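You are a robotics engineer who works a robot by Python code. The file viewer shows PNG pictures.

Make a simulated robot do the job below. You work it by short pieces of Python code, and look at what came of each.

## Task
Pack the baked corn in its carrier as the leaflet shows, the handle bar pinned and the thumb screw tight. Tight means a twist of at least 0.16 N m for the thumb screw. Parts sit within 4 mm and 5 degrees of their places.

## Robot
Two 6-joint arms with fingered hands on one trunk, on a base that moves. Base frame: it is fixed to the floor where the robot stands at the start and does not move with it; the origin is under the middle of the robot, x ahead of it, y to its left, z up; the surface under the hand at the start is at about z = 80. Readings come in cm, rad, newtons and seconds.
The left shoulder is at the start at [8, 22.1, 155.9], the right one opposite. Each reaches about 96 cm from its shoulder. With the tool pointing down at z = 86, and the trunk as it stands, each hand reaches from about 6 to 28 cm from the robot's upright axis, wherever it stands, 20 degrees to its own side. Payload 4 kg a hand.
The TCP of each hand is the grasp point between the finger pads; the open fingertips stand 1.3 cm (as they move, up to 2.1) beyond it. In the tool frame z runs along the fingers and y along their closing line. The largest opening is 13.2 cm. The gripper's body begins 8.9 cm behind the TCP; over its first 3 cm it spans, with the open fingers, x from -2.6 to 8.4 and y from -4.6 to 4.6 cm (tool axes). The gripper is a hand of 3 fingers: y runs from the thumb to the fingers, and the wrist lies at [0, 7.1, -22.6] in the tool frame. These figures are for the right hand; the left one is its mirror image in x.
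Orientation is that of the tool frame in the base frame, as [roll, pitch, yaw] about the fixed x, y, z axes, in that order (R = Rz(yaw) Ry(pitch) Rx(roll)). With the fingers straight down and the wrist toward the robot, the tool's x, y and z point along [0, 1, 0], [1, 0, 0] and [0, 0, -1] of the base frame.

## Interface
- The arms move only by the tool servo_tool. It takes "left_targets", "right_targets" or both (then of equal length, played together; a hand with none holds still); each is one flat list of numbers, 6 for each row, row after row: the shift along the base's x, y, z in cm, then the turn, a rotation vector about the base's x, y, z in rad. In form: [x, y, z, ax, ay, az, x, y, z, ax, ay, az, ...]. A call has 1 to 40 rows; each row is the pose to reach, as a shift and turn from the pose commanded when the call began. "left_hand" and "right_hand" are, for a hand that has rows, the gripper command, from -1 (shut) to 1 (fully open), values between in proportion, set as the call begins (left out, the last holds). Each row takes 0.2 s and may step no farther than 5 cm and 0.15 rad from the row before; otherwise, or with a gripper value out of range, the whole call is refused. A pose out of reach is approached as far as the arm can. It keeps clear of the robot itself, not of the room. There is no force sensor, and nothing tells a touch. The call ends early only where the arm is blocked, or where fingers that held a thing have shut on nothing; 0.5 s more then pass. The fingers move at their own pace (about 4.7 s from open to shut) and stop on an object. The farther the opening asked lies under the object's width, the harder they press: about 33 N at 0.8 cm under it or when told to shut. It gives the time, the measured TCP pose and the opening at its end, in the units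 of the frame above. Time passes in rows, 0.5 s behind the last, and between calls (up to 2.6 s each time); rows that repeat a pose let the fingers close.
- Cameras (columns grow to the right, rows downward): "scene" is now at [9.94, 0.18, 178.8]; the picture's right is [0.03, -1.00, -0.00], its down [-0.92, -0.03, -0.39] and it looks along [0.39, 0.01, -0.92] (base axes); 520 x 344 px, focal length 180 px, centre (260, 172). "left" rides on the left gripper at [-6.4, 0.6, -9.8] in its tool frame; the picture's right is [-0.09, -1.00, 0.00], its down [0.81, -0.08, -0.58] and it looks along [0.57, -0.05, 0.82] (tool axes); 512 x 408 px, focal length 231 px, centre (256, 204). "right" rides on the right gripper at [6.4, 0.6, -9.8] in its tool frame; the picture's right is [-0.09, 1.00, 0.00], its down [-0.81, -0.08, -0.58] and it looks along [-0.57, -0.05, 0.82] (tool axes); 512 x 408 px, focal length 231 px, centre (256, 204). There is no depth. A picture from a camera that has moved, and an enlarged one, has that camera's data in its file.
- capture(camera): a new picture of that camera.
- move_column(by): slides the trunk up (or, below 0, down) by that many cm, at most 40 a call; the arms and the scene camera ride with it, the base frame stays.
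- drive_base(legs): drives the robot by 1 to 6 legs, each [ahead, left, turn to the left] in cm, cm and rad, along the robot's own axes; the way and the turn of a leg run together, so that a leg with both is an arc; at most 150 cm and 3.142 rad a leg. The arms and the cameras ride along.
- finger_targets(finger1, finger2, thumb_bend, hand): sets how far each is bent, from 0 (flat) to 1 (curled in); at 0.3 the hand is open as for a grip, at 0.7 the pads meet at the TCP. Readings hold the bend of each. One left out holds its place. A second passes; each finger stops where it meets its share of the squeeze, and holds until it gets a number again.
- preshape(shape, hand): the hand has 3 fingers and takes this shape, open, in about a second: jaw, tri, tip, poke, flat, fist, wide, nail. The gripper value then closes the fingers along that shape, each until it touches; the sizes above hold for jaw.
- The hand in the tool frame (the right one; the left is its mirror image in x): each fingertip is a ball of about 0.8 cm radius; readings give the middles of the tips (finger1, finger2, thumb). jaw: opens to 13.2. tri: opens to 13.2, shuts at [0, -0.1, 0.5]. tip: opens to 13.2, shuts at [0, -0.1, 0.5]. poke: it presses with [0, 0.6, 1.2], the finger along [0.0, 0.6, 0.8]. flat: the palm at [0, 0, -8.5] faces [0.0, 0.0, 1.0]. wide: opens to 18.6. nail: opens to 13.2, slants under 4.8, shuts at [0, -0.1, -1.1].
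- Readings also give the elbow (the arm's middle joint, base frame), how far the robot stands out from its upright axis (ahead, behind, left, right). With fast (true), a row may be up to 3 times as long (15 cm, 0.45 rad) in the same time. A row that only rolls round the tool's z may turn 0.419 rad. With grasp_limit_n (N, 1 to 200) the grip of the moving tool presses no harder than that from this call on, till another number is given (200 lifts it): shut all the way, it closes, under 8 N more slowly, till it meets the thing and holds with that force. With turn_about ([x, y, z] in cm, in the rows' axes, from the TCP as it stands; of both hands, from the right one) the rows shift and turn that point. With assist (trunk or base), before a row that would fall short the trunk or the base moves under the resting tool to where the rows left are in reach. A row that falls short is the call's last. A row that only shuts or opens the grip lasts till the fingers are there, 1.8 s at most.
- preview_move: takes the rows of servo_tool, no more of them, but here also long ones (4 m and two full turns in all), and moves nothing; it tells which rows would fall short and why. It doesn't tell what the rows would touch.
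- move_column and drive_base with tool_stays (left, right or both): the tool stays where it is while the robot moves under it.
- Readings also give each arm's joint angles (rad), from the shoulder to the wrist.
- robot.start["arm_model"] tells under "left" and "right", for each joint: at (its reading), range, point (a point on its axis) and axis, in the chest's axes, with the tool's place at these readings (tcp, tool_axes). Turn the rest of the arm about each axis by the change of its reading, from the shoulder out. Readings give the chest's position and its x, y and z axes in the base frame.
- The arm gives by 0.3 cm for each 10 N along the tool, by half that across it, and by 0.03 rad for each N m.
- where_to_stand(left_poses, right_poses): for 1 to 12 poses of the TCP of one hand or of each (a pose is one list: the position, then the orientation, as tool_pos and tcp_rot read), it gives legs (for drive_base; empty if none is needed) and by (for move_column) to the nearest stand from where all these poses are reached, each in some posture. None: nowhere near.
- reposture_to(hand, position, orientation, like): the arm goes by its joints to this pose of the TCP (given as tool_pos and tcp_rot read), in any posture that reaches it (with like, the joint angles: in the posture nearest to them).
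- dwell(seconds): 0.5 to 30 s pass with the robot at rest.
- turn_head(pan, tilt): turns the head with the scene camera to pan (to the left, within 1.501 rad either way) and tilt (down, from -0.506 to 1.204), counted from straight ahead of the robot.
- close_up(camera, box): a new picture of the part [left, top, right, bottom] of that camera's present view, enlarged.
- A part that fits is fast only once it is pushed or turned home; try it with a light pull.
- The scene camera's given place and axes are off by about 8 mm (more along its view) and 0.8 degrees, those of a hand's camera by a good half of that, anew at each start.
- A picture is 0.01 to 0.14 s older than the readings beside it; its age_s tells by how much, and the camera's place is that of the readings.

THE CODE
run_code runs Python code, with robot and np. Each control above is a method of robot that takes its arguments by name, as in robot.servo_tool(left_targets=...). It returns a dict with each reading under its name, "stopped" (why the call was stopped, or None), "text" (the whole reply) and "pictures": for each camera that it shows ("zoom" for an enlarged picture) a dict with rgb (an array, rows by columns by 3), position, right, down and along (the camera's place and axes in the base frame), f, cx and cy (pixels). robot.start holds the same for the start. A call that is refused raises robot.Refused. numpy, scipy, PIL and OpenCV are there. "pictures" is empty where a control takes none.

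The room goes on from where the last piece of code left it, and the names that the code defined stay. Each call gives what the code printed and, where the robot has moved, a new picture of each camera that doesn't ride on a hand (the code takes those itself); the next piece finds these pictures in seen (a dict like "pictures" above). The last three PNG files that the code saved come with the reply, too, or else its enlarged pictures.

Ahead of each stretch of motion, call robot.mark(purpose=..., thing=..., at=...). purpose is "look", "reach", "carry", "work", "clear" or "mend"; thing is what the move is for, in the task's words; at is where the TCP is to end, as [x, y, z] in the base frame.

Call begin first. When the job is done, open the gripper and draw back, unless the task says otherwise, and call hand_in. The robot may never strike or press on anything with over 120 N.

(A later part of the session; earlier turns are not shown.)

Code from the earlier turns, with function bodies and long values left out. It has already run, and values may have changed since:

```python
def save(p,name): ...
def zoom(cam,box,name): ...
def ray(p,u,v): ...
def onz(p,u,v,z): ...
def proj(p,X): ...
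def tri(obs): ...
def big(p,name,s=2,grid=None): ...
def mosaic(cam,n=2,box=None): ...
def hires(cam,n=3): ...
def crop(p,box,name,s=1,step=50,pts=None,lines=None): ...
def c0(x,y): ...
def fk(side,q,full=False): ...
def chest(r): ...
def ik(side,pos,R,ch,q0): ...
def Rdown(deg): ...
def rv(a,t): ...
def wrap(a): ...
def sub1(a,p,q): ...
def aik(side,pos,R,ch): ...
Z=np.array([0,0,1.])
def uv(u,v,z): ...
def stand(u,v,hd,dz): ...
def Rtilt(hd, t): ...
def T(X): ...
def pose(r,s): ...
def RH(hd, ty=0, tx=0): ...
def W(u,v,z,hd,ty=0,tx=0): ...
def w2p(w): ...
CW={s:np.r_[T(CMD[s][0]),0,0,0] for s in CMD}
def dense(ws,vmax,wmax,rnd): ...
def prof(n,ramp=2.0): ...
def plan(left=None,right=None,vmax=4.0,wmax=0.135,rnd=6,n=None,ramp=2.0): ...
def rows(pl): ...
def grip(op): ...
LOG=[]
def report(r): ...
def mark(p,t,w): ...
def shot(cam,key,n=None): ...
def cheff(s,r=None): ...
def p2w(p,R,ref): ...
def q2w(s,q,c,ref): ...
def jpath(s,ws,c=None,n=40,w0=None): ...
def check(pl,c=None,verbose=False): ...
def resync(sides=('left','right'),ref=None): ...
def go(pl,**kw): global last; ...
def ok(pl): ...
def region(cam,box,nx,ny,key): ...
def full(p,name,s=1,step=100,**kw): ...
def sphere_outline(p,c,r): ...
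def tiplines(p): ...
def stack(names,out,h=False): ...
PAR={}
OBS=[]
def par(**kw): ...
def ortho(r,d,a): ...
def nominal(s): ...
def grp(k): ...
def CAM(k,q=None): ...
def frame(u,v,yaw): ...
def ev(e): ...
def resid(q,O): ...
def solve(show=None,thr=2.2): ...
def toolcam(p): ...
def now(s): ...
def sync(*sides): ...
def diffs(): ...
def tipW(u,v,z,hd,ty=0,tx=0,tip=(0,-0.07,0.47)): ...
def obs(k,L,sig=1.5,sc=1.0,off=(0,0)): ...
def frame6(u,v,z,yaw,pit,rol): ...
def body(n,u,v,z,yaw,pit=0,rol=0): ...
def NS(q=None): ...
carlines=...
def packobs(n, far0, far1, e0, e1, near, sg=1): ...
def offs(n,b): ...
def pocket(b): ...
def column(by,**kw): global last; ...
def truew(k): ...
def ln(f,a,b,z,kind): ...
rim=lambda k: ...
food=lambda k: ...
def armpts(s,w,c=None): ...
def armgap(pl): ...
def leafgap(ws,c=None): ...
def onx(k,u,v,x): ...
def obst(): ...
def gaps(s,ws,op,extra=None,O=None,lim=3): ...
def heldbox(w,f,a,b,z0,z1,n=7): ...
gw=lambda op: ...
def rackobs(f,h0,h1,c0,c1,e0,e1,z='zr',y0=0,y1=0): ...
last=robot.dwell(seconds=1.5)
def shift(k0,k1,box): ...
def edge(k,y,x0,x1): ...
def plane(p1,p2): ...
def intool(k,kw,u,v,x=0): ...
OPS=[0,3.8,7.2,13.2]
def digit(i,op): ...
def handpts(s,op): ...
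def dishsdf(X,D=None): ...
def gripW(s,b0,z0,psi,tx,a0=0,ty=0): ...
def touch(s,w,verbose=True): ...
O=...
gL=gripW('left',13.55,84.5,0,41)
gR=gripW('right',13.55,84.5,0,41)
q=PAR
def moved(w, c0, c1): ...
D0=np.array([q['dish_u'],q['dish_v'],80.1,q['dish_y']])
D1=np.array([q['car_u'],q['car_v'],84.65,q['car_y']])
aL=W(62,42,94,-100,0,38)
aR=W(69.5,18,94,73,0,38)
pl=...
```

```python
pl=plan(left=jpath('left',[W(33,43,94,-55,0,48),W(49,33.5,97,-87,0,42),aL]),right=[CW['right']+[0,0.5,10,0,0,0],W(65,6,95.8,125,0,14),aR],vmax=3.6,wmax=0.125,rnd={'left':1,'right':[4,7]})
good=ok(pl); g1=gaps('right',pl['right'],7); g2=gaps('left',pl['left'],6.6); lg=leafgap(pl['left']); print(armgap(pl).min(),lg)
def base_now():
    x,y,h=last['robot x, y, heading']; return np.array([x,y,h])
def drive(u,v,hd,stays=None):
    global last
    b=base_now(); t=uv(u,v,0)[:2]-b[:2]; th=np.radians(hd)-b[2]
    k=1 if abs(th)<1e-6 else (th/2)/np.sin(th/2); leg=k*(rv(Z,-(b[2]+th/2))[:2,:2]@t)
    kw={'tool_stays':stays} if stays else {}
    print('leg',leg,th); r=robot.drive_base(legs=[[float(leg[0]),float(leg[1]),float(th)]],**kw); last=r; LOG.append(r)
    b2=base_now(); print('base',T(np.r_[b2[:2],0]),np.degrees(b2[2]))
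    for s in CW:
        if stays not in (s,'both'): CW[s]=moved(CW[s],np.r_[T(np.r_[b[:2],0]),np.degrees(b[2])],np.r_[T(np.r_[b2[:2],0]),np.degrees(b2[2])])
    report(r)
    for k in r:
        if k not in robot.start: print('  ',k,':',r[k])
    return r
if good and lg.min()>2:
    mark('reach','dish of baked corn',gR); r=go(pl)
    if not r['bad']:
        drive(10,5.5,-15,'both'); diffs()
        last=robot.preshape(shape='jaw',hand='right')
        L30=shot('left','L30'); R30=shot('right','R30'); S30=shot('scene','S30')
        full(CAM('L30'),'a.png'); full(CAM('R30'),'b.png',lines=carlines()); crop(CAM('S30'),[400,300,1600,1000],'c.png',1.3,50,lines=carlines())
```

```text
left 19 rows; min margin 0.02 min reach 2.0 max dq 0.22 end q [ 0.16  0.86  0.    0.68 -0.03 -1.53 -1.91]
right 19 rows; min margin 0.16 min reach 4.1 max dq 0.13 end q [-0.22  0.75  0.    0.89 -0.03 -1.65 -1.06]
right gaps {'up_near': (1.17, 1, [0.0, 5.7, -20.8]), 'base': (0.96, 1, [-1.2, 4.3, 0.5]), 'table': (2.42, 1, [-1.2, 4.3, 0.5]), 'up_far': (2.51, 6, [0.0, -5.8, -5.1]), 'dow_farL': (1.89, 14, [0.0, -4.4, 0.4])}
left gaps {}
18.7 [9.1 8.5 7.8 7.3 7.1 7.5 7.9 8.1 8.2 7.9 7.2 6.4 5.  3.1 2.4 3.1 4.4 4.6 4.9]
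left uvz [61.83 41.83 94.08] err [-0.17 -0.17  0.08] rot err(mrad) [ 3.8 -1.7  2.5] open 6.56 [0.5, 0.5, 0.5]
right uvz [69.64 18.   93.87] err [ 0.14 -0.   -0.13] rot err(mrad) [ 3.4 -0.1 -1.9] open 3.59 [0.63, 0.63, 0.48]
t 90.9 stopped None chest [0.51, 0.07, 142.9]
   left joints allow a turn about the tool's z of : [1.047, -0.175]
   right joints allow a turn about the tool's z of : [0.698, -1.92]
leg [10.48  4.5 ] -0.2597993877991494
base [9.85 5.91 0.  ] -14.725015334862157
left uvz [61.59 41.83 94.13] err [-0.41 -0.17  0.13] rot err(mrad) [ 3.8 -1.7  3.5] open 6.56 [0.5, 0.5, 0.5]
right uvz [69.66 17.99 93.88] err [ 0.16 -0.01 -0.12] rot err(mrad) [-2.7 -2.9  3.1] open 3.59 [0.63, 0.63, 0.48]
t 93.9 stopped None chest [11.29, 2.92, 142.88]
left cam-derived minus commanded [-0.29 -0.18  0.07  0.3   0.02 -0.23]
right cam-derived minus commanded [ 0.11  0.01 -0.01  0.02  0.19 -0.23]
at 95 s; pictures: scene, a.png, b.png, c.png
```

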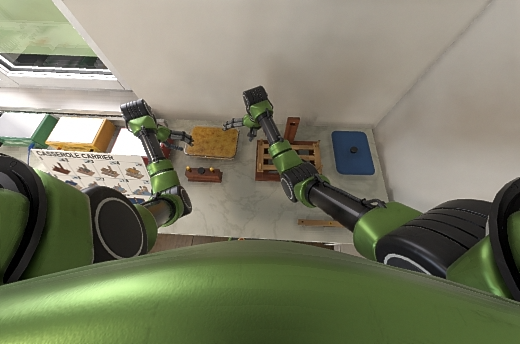

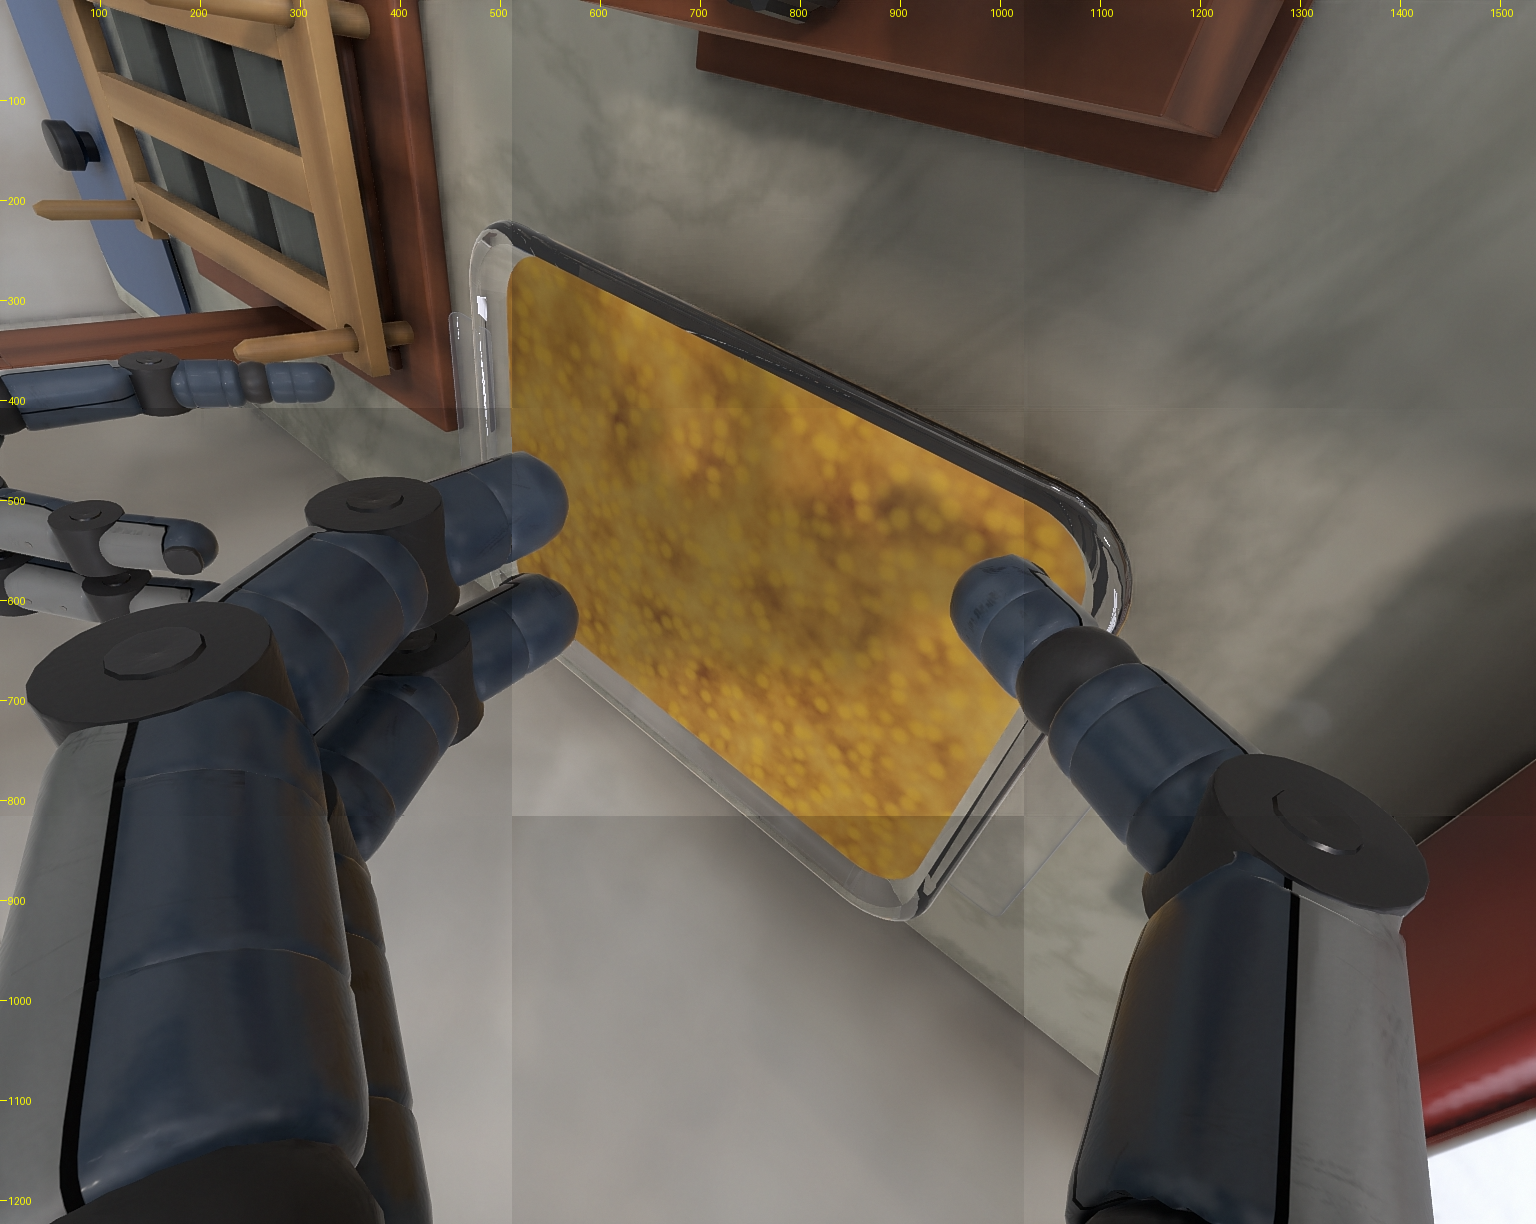

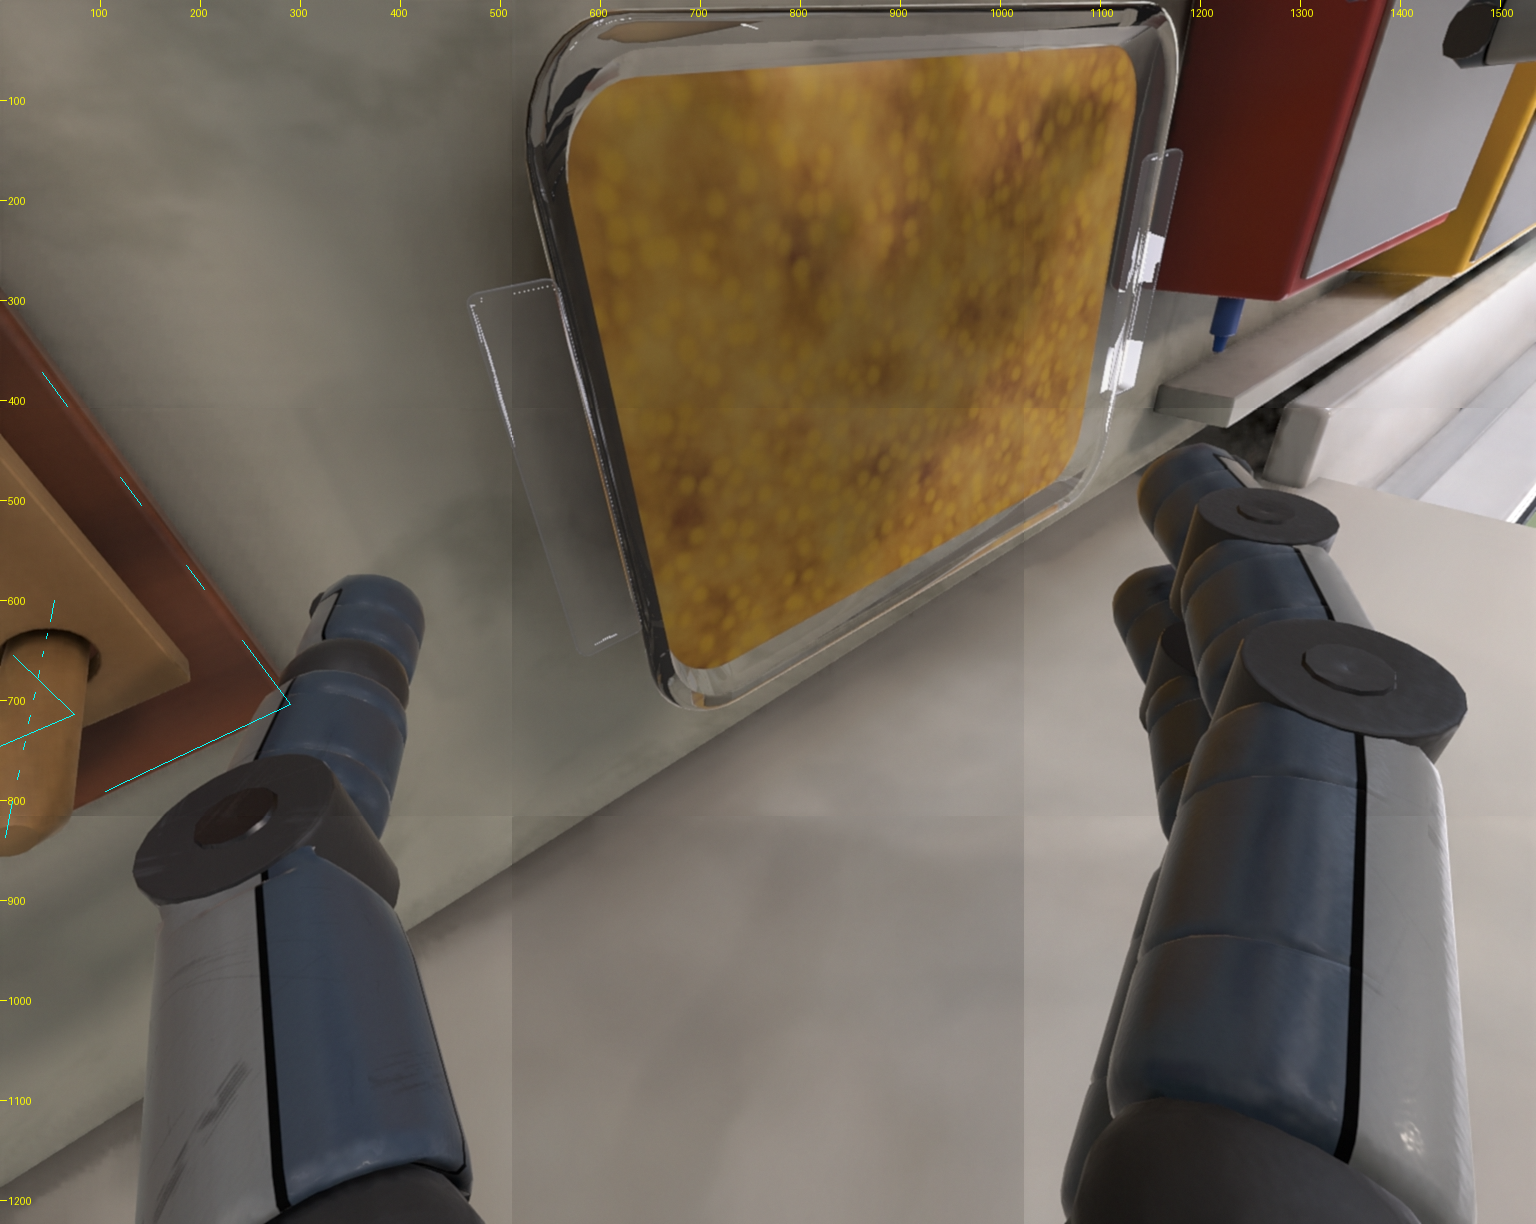

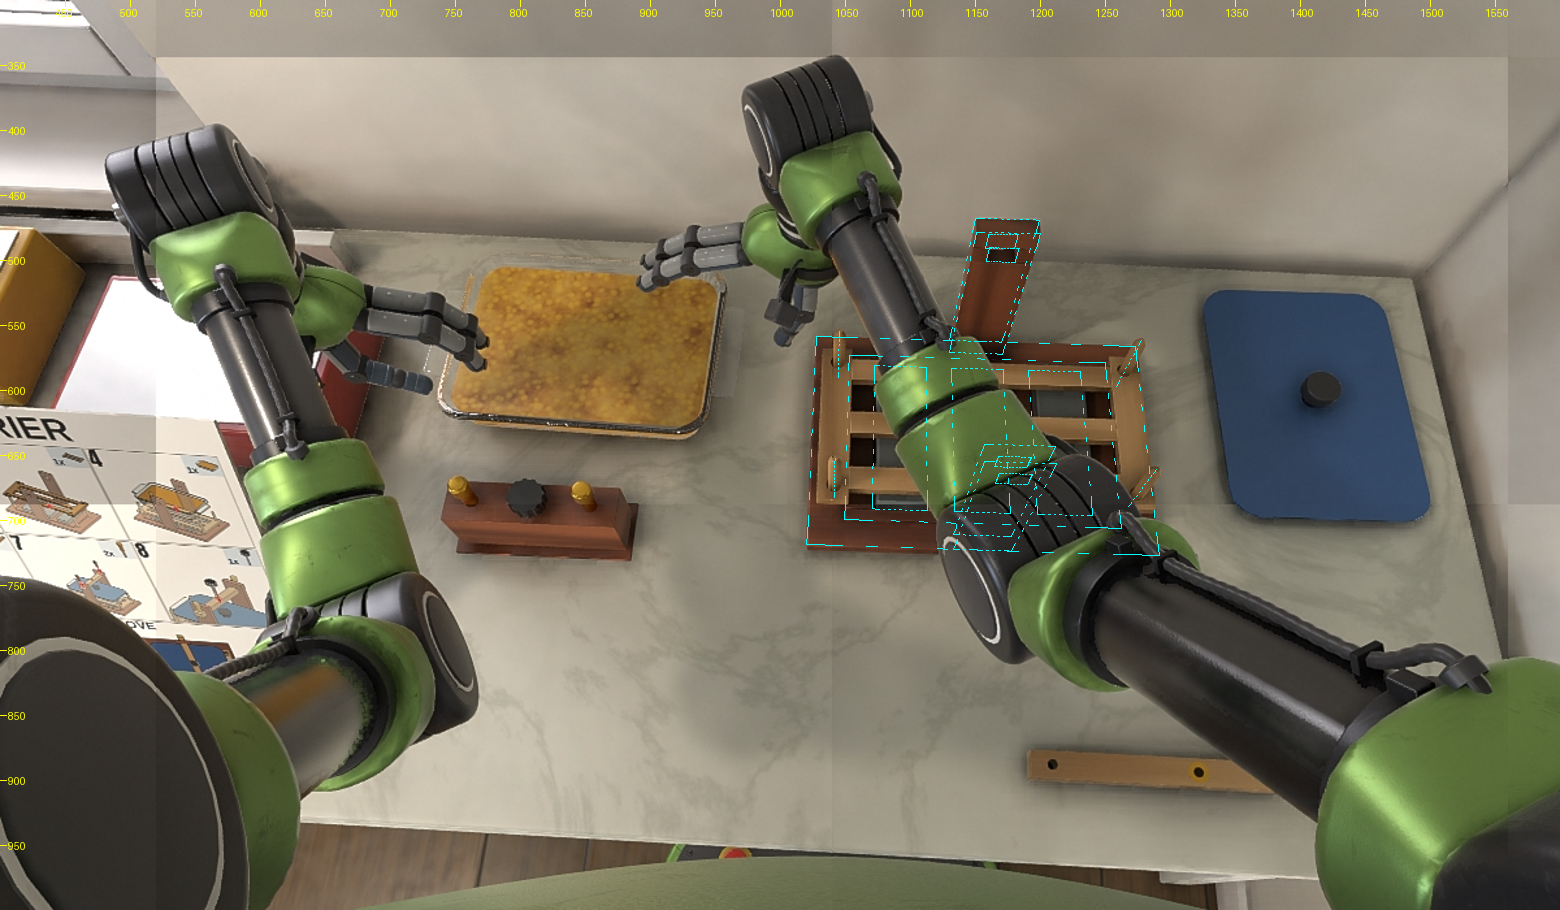

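```python
obs('R30',[('dish(-Ta,-Tb,ztab-.25)',465,296,4),('dish(Ta,-Tb,ztab-.1)',580,659,3),('dish(-Ta,Tb,ztab-.1)',1184,148,3),(rim('R'),528,175,4),(rim('F'),735,703),(rim('F'),1060,515),(rim('L'),1181,60,4),(food('F'),725,665),(food('F'),1055,483),(food('L'),1136,90),(food('L'),1078,445),(food('N'),630,78),(food('N'),1110,45),('uv(red_u1,red_v,zred)',1285,301,5),
 ('(car(A,B,zt),car(-A,B,zt))',0,290,4),('(car(A,B,zb),car(A,-B,zb))',80,808,3),('k28(ra,rb,0)',191,681,3)],2)
obs('L30',[('dish(Ta,Tb,ztab-.1)',1002,916,3),('dish(-Ta,-Tb,ztab-.1)',448,311,3),(rim('N'),525,226),(rim('N'),1070,482,3),(rim('F'),555,660),(rim('F'),860,906),(rim('L'),1045,735,3),(rim('L'),925,908,3),(food('F'),575,650),(food('F'),865,866),(food('L'),1015,710),(food('L'),915,868),(food('R'),507,290),(food('R'),514,450),
 ('car(A,B,zb)',446,432),('car(da,db,zd)',237,351),('car(da,-db,zd)',36,208),('blk(kpa,kpb,zt+.3)',1217,192,3),('blk(kpa,-kpb,zt+.3)',696,68,3),('blk(ka,kb,zk)',1216,137,4),('(uv(red_u0,red_v,zt),uv(red_u1,red_v,zt))',1417,845,3),('(uv(red_u0,red_v,zt),uv(red_u1,red_v,zt))',1535,760,3),('uv(lid_u,lid_v,zknob)',51,146)],2)
solve(show=r'^(dish|D|T|F|z|red|lid|[LR]30|left|right)',thr=3.0); q=PAR
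eL=truew('L30')-CW['left']; eR=truew('R30')-CW['right']; print(eL,eR)
gL=gripW('left',13.55,84.5,0,38); gR=gripW('right',13.55,84.5,0,38); print(touch('left',gL))
for s,g in (('left',gL),('right',gR)):
    H=handpts(s,6.8); print(s,[round(float((dishsdf(w2p(g)[0]+[0,0,h]+H[:,:3]@w2p(g)[1].T)[0]-H[:,3]).min()),2) for h in (0,1,2,2.5,3,3.5,4,5)])
    gaps(s,[g],6.8,O=O); gaps(s,[g+[0,0,2,0,0,0]],6.8,O=O)
```

```text
rms 0.7090106040978308
  big S2parts car(-A,B,zb) [ 1.62 -6.78]
  big R5 (pd(-pw,plen,-ph+.15),pd(-pw,-plen,-ph+.15)) [9.52 0.  ]
  big R6 car(-da,-db,zb) [-13.2   -2.41]
  big S16car car(Ai,-sw,s1) [7.92 1.42]
  big L30 (dish(Fa,Fb,zfood),dish(Fa,-Fb,zfood)) [-9.95  0.  ]
  big L30 blk(ka,kb,zk) [-49.29 -16.05]
left_t0=0.06(0.03); left_r0=0.0053(0.0016); left_t1=-0.15(0.05); left_r1=0.0011(0.0014); left_t2=0.11(0.07); left_r2=-0.0038(0.0011); left_f=0.0010(0.0016); right_t0=0.10(0.03); right_r0=-0.0003(0.0010); right_t1=-0.29(0.04); right_r1=0.0032(0.0010); right_t2=-0.36(0.07); right_r2=0.0050(0.0009); right_f=-0.0003(0.0014); zt=80.00(0.09); zb=81.39(0.08); zf=81.90(0.08); zu=100.44(0.09); zd=89.93(0.08); zr=80.92(0.09); zp=82.26(0.10); zk=86.10(0.10); zs=87.91(0.12); zpin=89.87(0.10); lid_u=69.64(0.09); lid_v=-41.83(0.13); zknob=83.38(0.13); zbar=81.76(0.10); dish_u=70.96(0.05); dish_v=32.80(0.04); dish_y=-2.04(0.08); Da=10.00(0.03); Db=13.51(0.03); zrim=85.22(0.09); Ta=5.14(0.03); Tb=15.59(0.03); ztab=84.97(0.09); Fa=8.86(0.03); Fb=12.46(0.04); zfood=84.16(0.09); red_v=56.29(0.08); red_u0=57.42(0.17); red_u1=74.03(0.16); zred=87.84(0.18); ztb=84.31(0.09); Tin=13.26(0.08); R30_t0=0.04(0.06); R30_r0=0.0007(0.0017); R30_t1=-0.03(0.05); R30_r1=-0.0009(0.0017); R30_t2=-0.09(0.06); R30_r2=0.0012(0.0016); L30_t0=-0.08(0.07); L30_r0=-0.0011(0.0017); L30_t1=0.03(0.06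); L30_r1=0.0012(0.0016); L30_t2=0.02(0.05); L30_r2=0.0006(0.0014)
[-0.28 -0.22  0.3   0.24  0.02 -0.3 ] [ 0.11 -0.03 -0.16  0.1  -0.05 -0.21]
[(np.float64(1.58), 0, array([ 1.2 , 12.24, 85.47])), (np.float64(1.58), 0, array([-1.2 , 12.24, 85.47])), (np.float64(2.12), 2, array([-0.  , 15.07, 83.36]))]
left [1.95, 1.13, 0.57, 0.49, 0.49, 0.52, 0.71, 1.39]
left gaps {'red': (0.54, 1, [0.0, -4.5, -7.1]), 'table': (1.0, 1, [0.0, -4.3, 0.4])}
left gaps {'red': (0.69, 1, [0.0, -5.1, -6.1])}
right [1.95, 1.13, 0.57, 0.49, 0.49, 0.52, 0.71, 1.39]
right gaps {'dow_farL': (1.1, 1, [0.0, -1.9, -11.5]), 'base': (2.9, 1, [0.0, -5.6, -4.2]), 'table': (1.0, 1, [0.0, -4.3, 0.4]), 'rack': (1.44, 1, [0.0, -5.8, -5.1])}
right gaps {'dow_farL': (2.29, 1, [0.0, -4.5, -7.1]), 'rack': (2.46, 1, [0.0, -5.8, -5.1])}
at 95 s; pictures: none, as the robot has not moved
```

```python
OBS[:]=[o for o in OBS if not (o[0]=='L30' and o[1]=='blk(ka,kb,zk)') and not (o[0] in('S2car','S2parts') and o[1]=='car(-A,B,zb)') and not (o[0]=='S16car' and o[1]=='car(Ai,-sw,s1)') and not(o[0]=='R6' and o[1]=='car(-da,-db,zb)') and not(o[0]=='R5' and o[1].startswith('(pd(-pw')) and not (o[0]=='L30' and o[1]==food('F') and o[3][0]==575)]
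gL=gripW('left',13.5,84.42,0,38); gR=gripW('right',13.5,84.42,0,38)
eL=np.array([-0.28,-0.2,0.18,0.24,0,-0.25]); eR=np.array([0.12,-0.02,-0.12,0.1,0,-0.2])
cL=gL-eL; cR=gR-eR; up=np.array([0,0,4.8,0,0,0])
pl=plan(left=[cL+up+[-1,-1,2,0,0,0],cL+up],right=[cR+up],vmax=2.0,rnd=2,n=10)
good=ok(pl); lg=leafgap(pl['left']); print(lg,leafgap([gL])); gaps('right',pl['right'],10); gaps('left',pl['left'],6.6)
if good and lg.min()>1.5:
    mark('reach','dish of baked corn',gR); r=go(pl,right_hand=grip(6.6),grasp_limit_n=25); diffs(); print(r['left_fingertips'],r['right_fingertips'])
    L31=shot('left','L31'); R31=shot('right','R31')
    def dishlines(f=None,dz=0):
        f=f or NS()['dish']; q=PAR; Ls=[]
        for m in (1,-1): Ls.append([f(a*q['Ta'],m*b,q['ztab']-0.1+dz) for a,b in ((1,q['Db']),(1,q['Tb']),(-1,q['Tb']),(-1,q['Db']))])
        Ls.append([f(np.sign(np.cos(t))*(q['Da']-3)+3*np.cos(t),np.sign(np.sin(t))*(q['Db']-3)+3*np.sin(t),q['zrim']-.15+dz) for t in np.linspace(0.01,2*np.pi+.01,81)])
        return Ls
    full(CAM('L31'),'a.png',lines=dishlines()); full(CAM('R31'),'b.png',lines=dishlines())
```

```text
left 10 rows; min margin 0.12 min reach 4.0 max dq 0.11 end q [ 0.46  0.68  0.    0.88 -0.03 -1.54 -2.08]
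right 10 rows; min margin 0.22 min reach 5.9 max dq 0.03 end q [-0.47  0.6   0.    1.03 -0.03 -1.64 -1.06]
[3.9 3.7 3.4 3.4 3.5 3.6 3.9 4.2 4.2 4.2] [3.3]
right gaps {'dow_farL': (2.44, 8, [0.0, -5.8, -5.1])}
left gaps {'dish': (2.72, 9, [0.0, -4.2, 0.4]), 'red': (1.31, 10, [0.0, -5.7, -5.0])}
left uvz [71.67 46.54 89.62] err [-0.06 -0.18  0.18] rot err(mrad) [ 2.  -1.1  0.6] open 6.56 [0.5, 0.5, 0.5]
right uvz [70.44 19.04 89.58] err [ 0.09 -0.05 -0.16] rot err(mrad) [-6.2 -1.8  0.6] open 6.48 [0.5, 0.5, 0.5]
t 97.5 stopped None chest [11.42, 3.11, 142.88]
   left joints allow a turn about the tool's z of : [0.873, -0.524]
   right joints allow a turn about the tool's z of : [4.189, -1.745]
left cam-derived minus commanded [-0.2  -0.18  0.16  0.13 -0.16 -0.  ]
right cam-derived minus commanded [ 0.08 -0.   -0.07  0.24  0.07 -0.35]
[[-1.22, 4.1, 0.49], [1.2, 4.06, 0.54], [0.03, -4.19, 0.37]] [[1.21, 4.06, 0.46], [-1.2, 3.99, 0.51], [-0.03, -4.14, 0.42]]
at 97 s; pictures: scene, a.png, b.png
```

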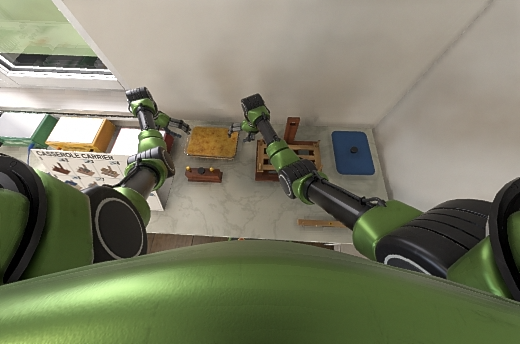

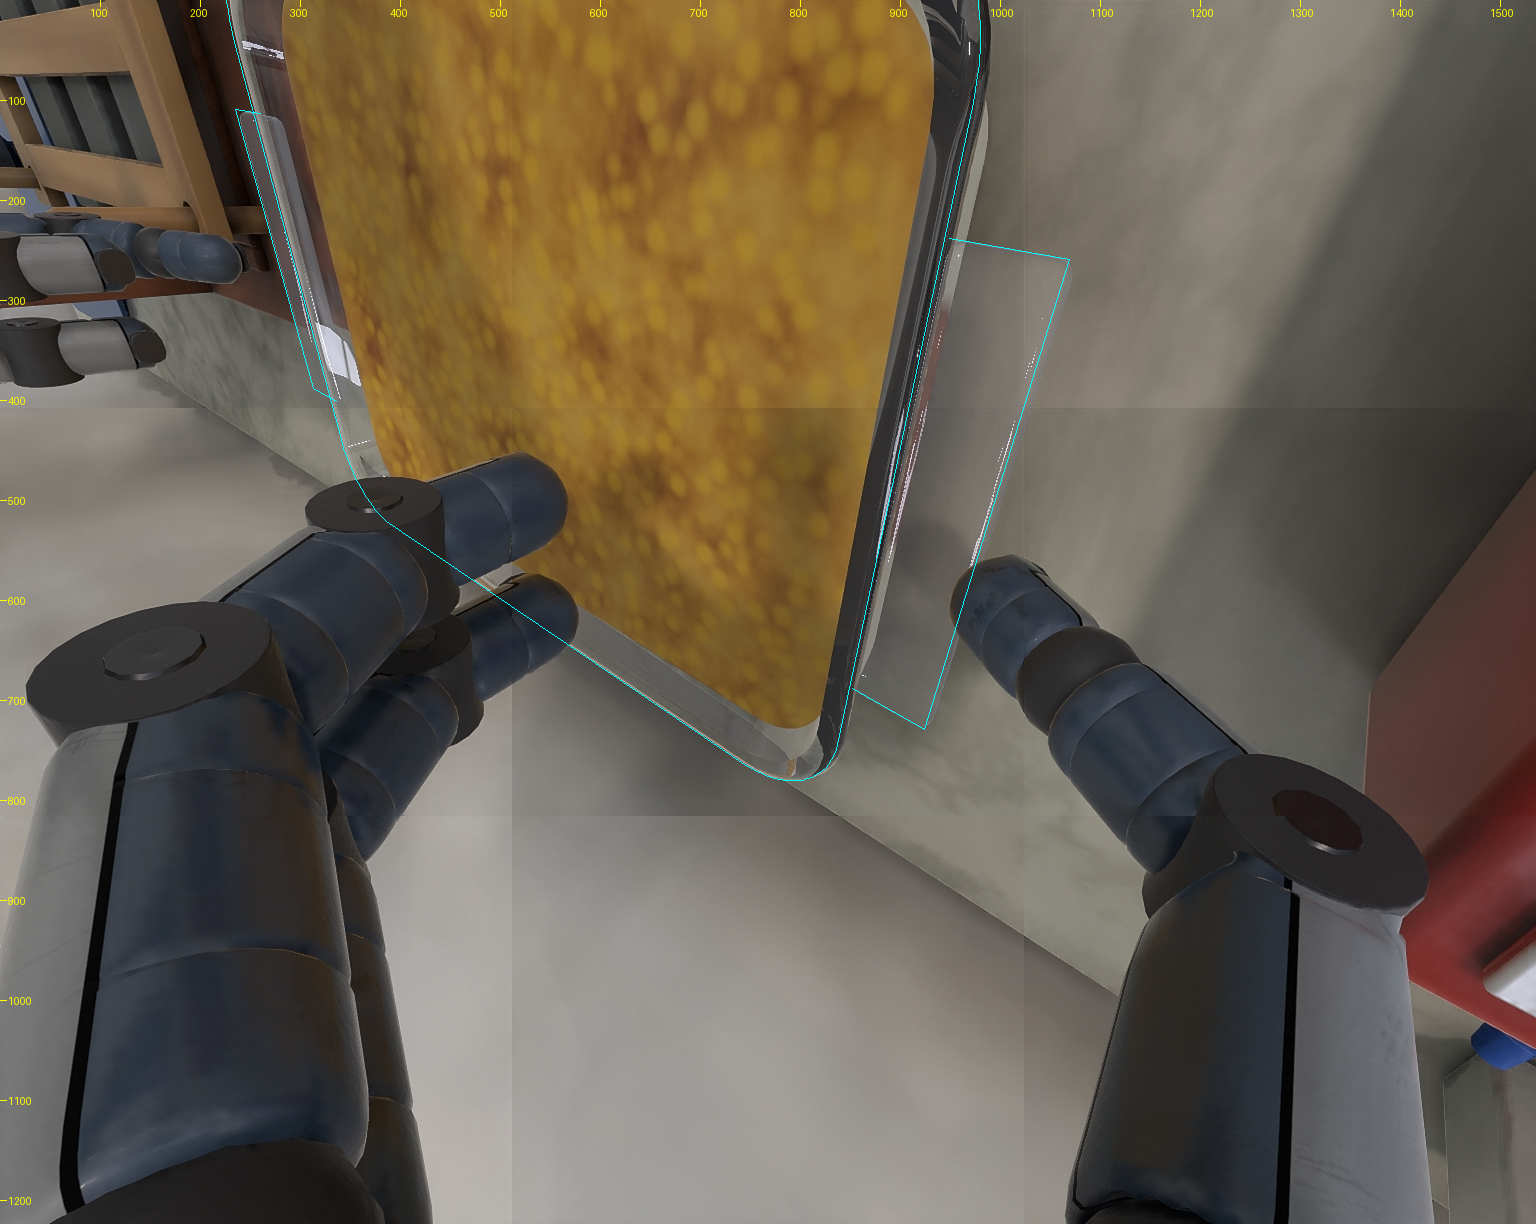

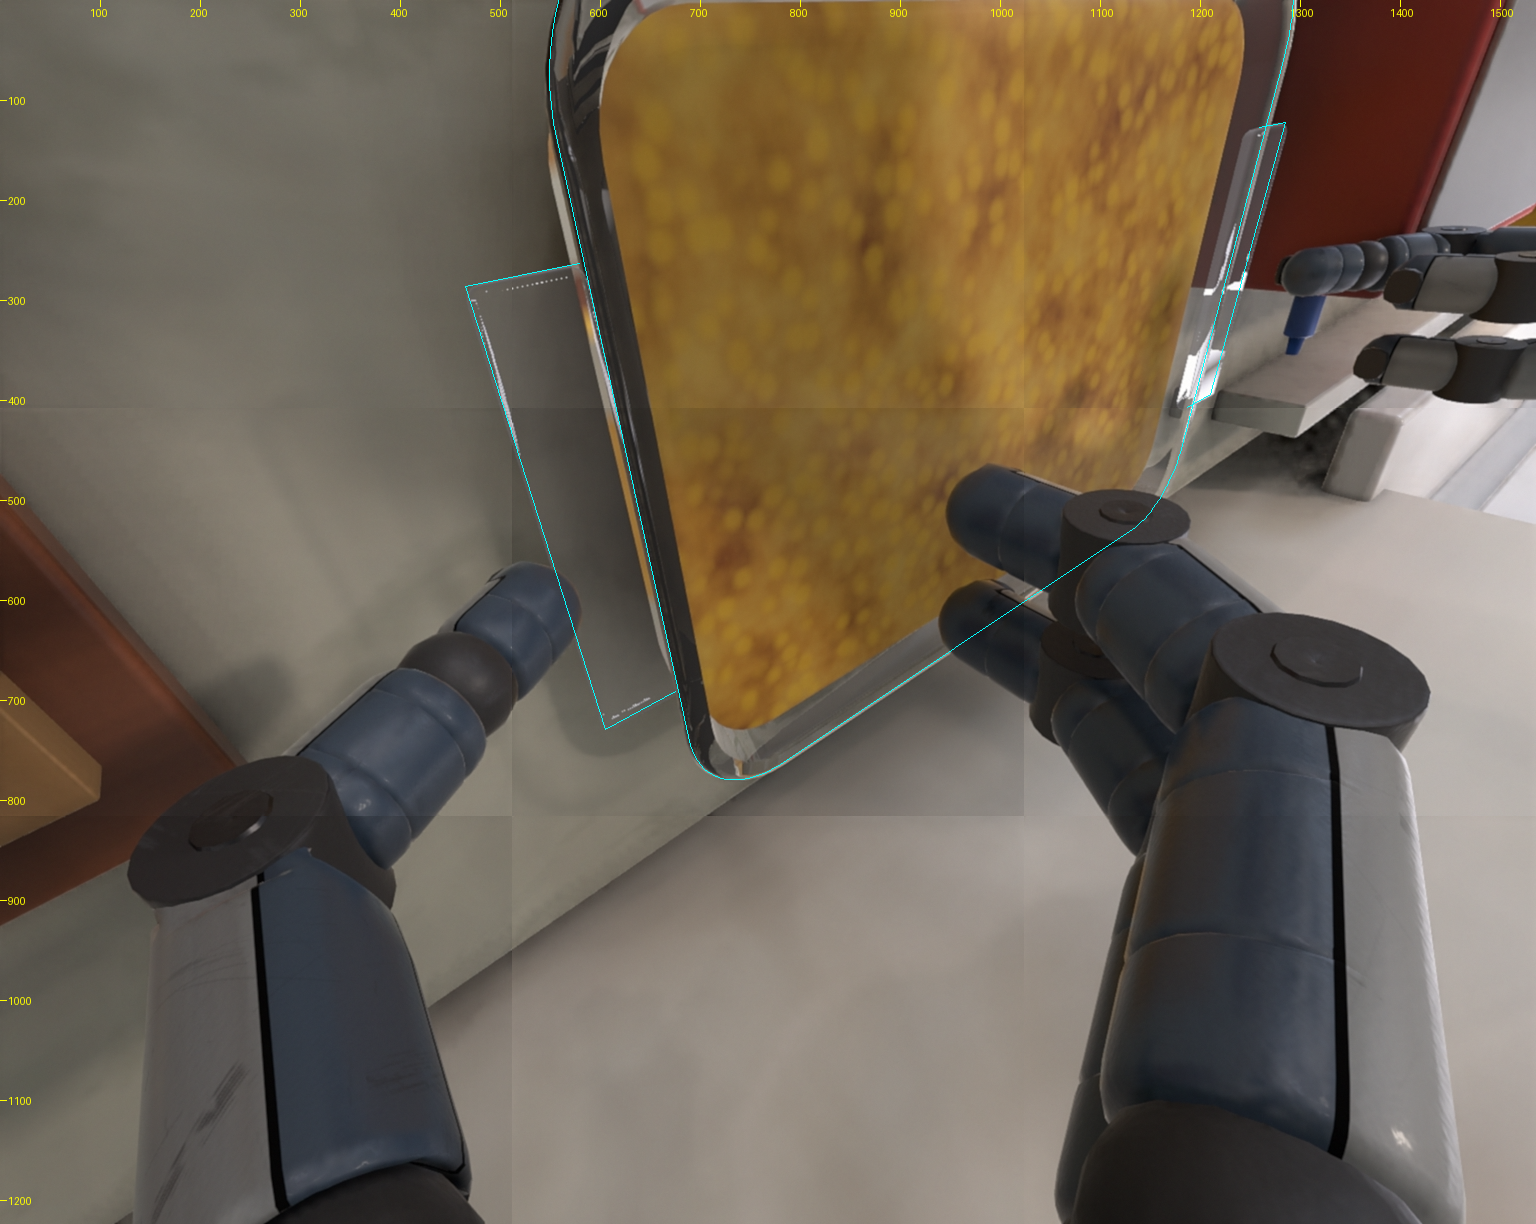

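```python
cL=gL-np.array([-0.22,-0.24,0.16,0.15,0,0]); cR=gR-np.array([0.1,-0.03,-0.11,0.15,0,-0.3])
pl=plan(left=[cL],right=[cR],vmax=1.1)
if ok(pl):
    mark('reach','dish of baked corn',gR); r=go(pl); diffs()
    if not r['bad'] and abs(now('left')[2]-gL[2])<0.3 and abs(now('right')[2]-gR[2])<0.3:
        r=go({'left':[CW['left']],'right':[CW['right']]},left_hand=grip(0.4),right_hand=grip(0.4),grasp_limit_n=25); diffs(); print(r['left_fingertips'],r['right_fingertips'])
    L32=shot('left','L32'); R32=shot('right','R32')
    full(CAM('L32'),'a.png',lines=dishlines()); full(CAM('R32'),'b.png',lines=dishlines())
```

```text
left 7 rows; min margin 0.47 min reach 2.0 max dq 0.05 end q [ 0.46  0.71  0.    0.68 -0.03 -1.37 -2.07]
right 7 rows; min margin 0.37 min reach 3.7 max dq 0.04 end q [-0.47  0.62  0.    0.86 -0.03 -1.49 -1.05]
left uvz [71.41 46.5  84.87] err [-0.26 -0.27  0.21] rot err(mrad) [ 3.6 -1.1 -1.9] open 6.56 [0.5, 0.5, 0.5]
right uvz [70.47 19.17 84.79] err [ 0.1   0.07 -0.14] rot err(mrad) [-7.9 -1.7  1.5] open 6.48 [0.5, 0.5, 0.5]
t 99.9 stopped None chest [11.43, 3.12, 142.88]
   left joints allow a turn about the tool's z of : [0.873, -0.349]
   right joints allow a turn about the tool's z of : [0.524, -1.745]
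left cam-derived minus commanded [-0.47 -0.13  0.18 -0.09  0.11 -0.22]
right cam-derived minus commanded [ 0.12  0.15 -0.15  0.31  0.05 -0.45]
left uvz [71.4  46.61 84.57] err [-0.27 -0.16 -0.09] rot err(mrad) [-10.3   1.4  -1.9] open 1.79 [0.66, 0.66, 0.64]
right uvz [70.59 19.32 84.57] err [ 0.22  0.21 -0.36] rot err(mrad) [ 2.1 -0.1  5.5] open 1.84 [0.67, 0.67, 0.63]
t 102.7 stopped None chest [11.53, 3.12, 142.9]
   left joints allow a turn about the tool's z of : [0.873, -0.349]
   right joints allow a turn about the tool's z of : [0.524, -1.745]
left cam-derived minus commanded [-0.37 -0.26  0.03 -0.11  0.11  0.55]
right cam-derived minus commanded [ 0.08  0.24 -0.33  0.22 -0.04  0.16]
[[-1.21, 1.56, 0.55], [1.17, 1.47, 0.51], [0.0, -1.59, 0.27]] [[1.25, 1.34, 0.55], [-1.17, 1.31, 0.49], [0.05, -1.61, 0.14]]
at 103 s; pictures: scene, a.png, b.png
```

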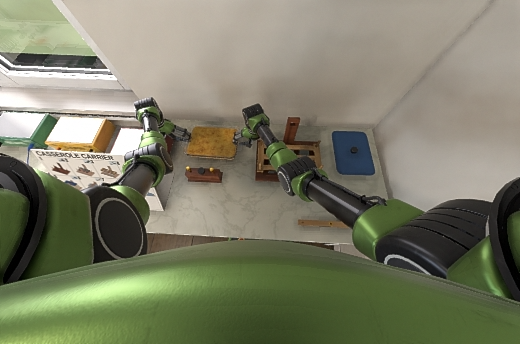

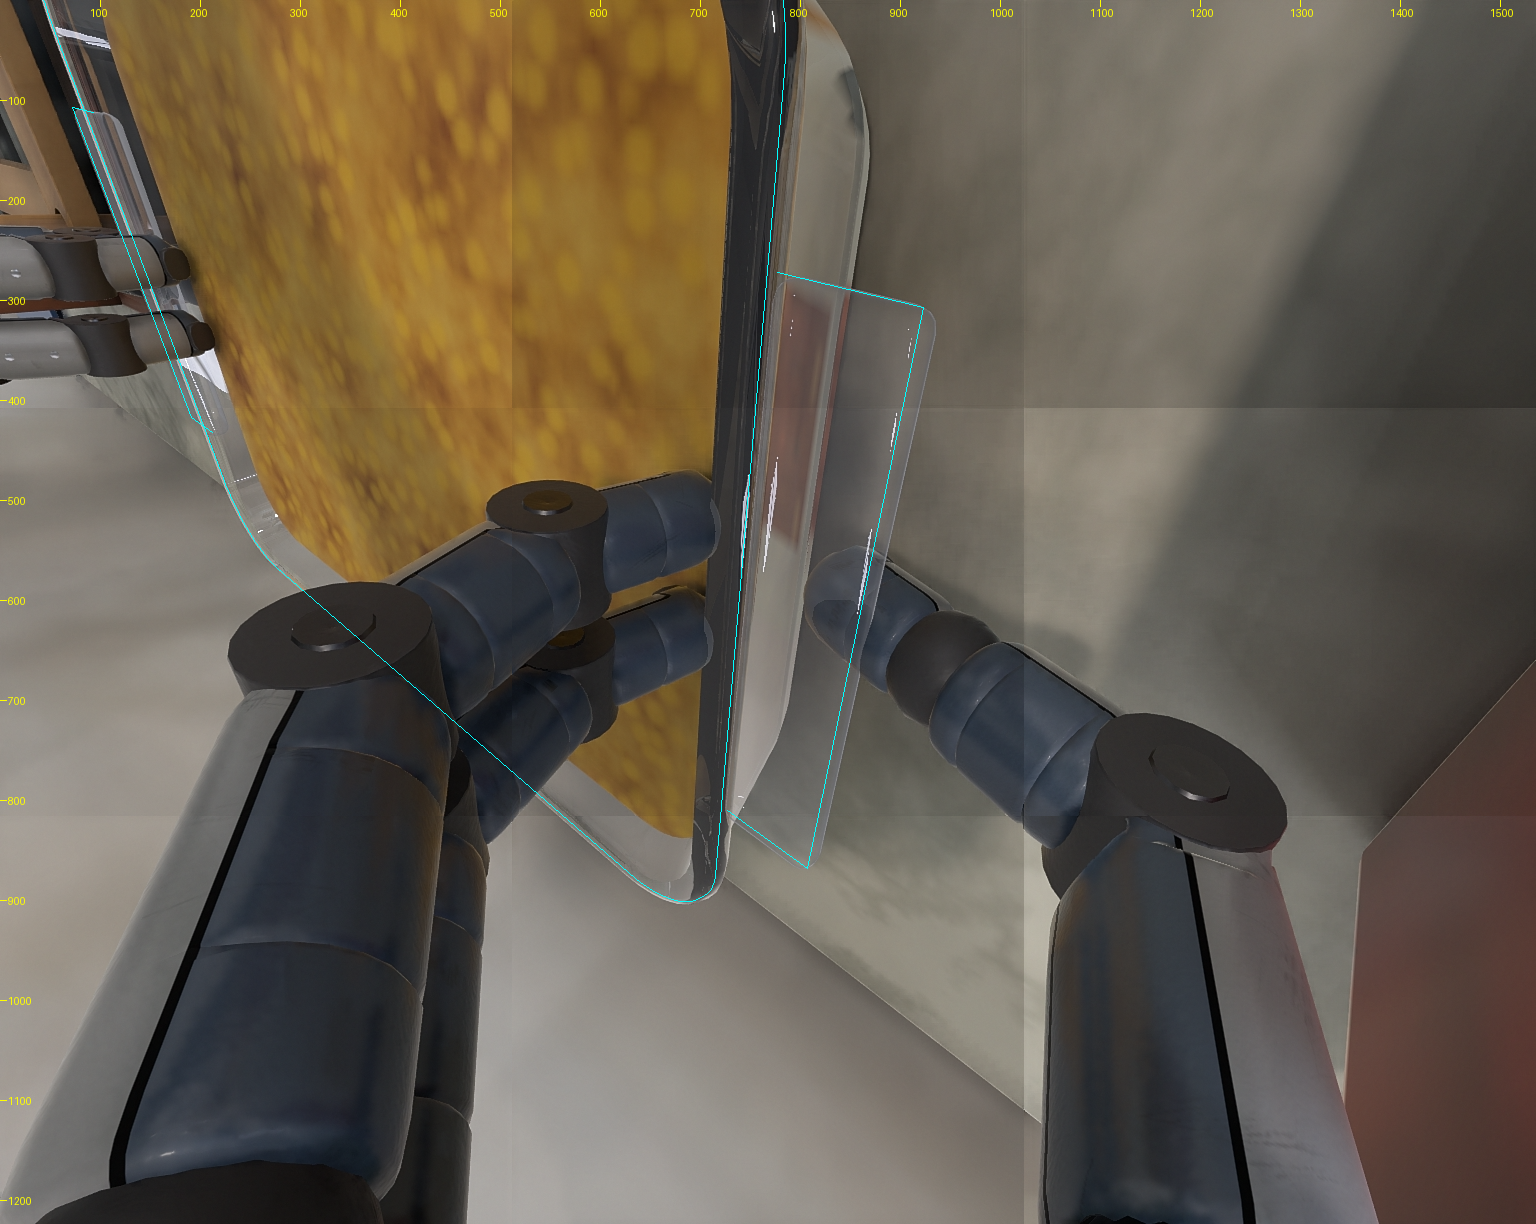

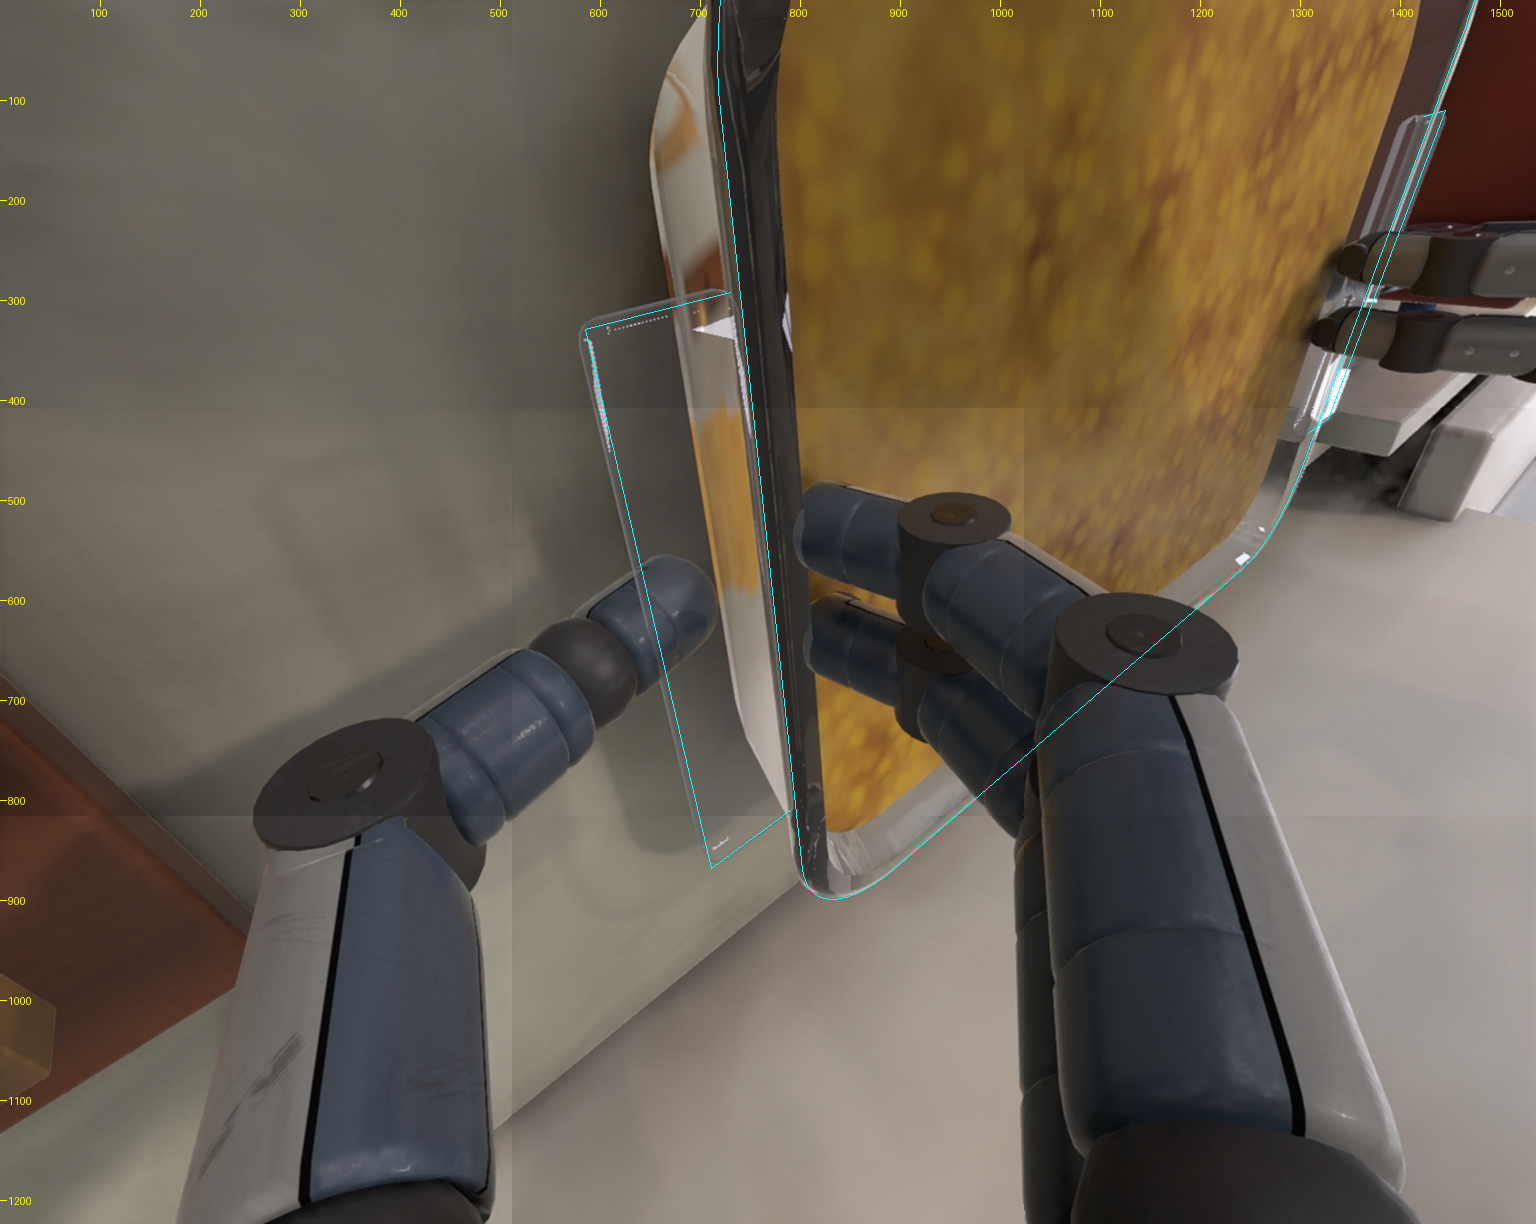

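```python
up=np.array([0,0,2.0,0,0,0])
mark('carry','dish of baked corn',W(63.2,-21.2,89.4,0))
r=go(plan(left=[CW['left']+up],right=[CW['right']+up],vmax=0.6)); diffs(); print(r['left_fingertips'],r['right_fingertips'])
L33=shot('left','L33'); R33=shot('right','R33')
full(CAM('L33'),'a.png'); full(CAM('R33'),'b.png')
print(shift('L32','L33',[600,20,790,200]),shift('L32','L33',[600,760,725,880]),shift('R32','R33',[720,20,950,200]),shift('R32','R33',[795,740,900,880]))
```

```text
left uvz [71.4  46.33 86.74] err [-0.27 -0.44  0.08] rot err(mrad) [-9.2  3.4 -1.9] open 1.79 [0.66, 0.66, 0.64]
right uvz [70.63 19.15 86.64] err [ 0.26  0.05 -0.29] rot err(mrad) [ 3.1 -0.1  3.5] open 1.77 [0.67, 0.68, 0.63]
t 104.3 stopped None chest [11.69, 3.14, 142.85]
   left joints allow a turn about the tool's z of : [0.873, -0.349]
   right joints allow a turn about the tool's z of : [0.873, -1.745]
left cam-derived minus commanded [-0.35 -0.25  0.04 -0.01  0.16  0.47]
right cam-derived minus commanded [ 0.33  0.21 -0.25  0.25  0.01  0.16]
[[-1.21, 1.56, 0.55], [1.17, 1.39, 0.51], [0.0, -1.59, 0.27]] [[1.25, 1.34, 0.55], [-1.17, 1.31, 0.49], [0.04, -1.73, 0.29]]
[-1.27 -1.82] [ 3.11 -2.99] [-5.15  2.82] [-5.19 -3.46]
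at 104 s; pictures: scene, a.png, b.png
```

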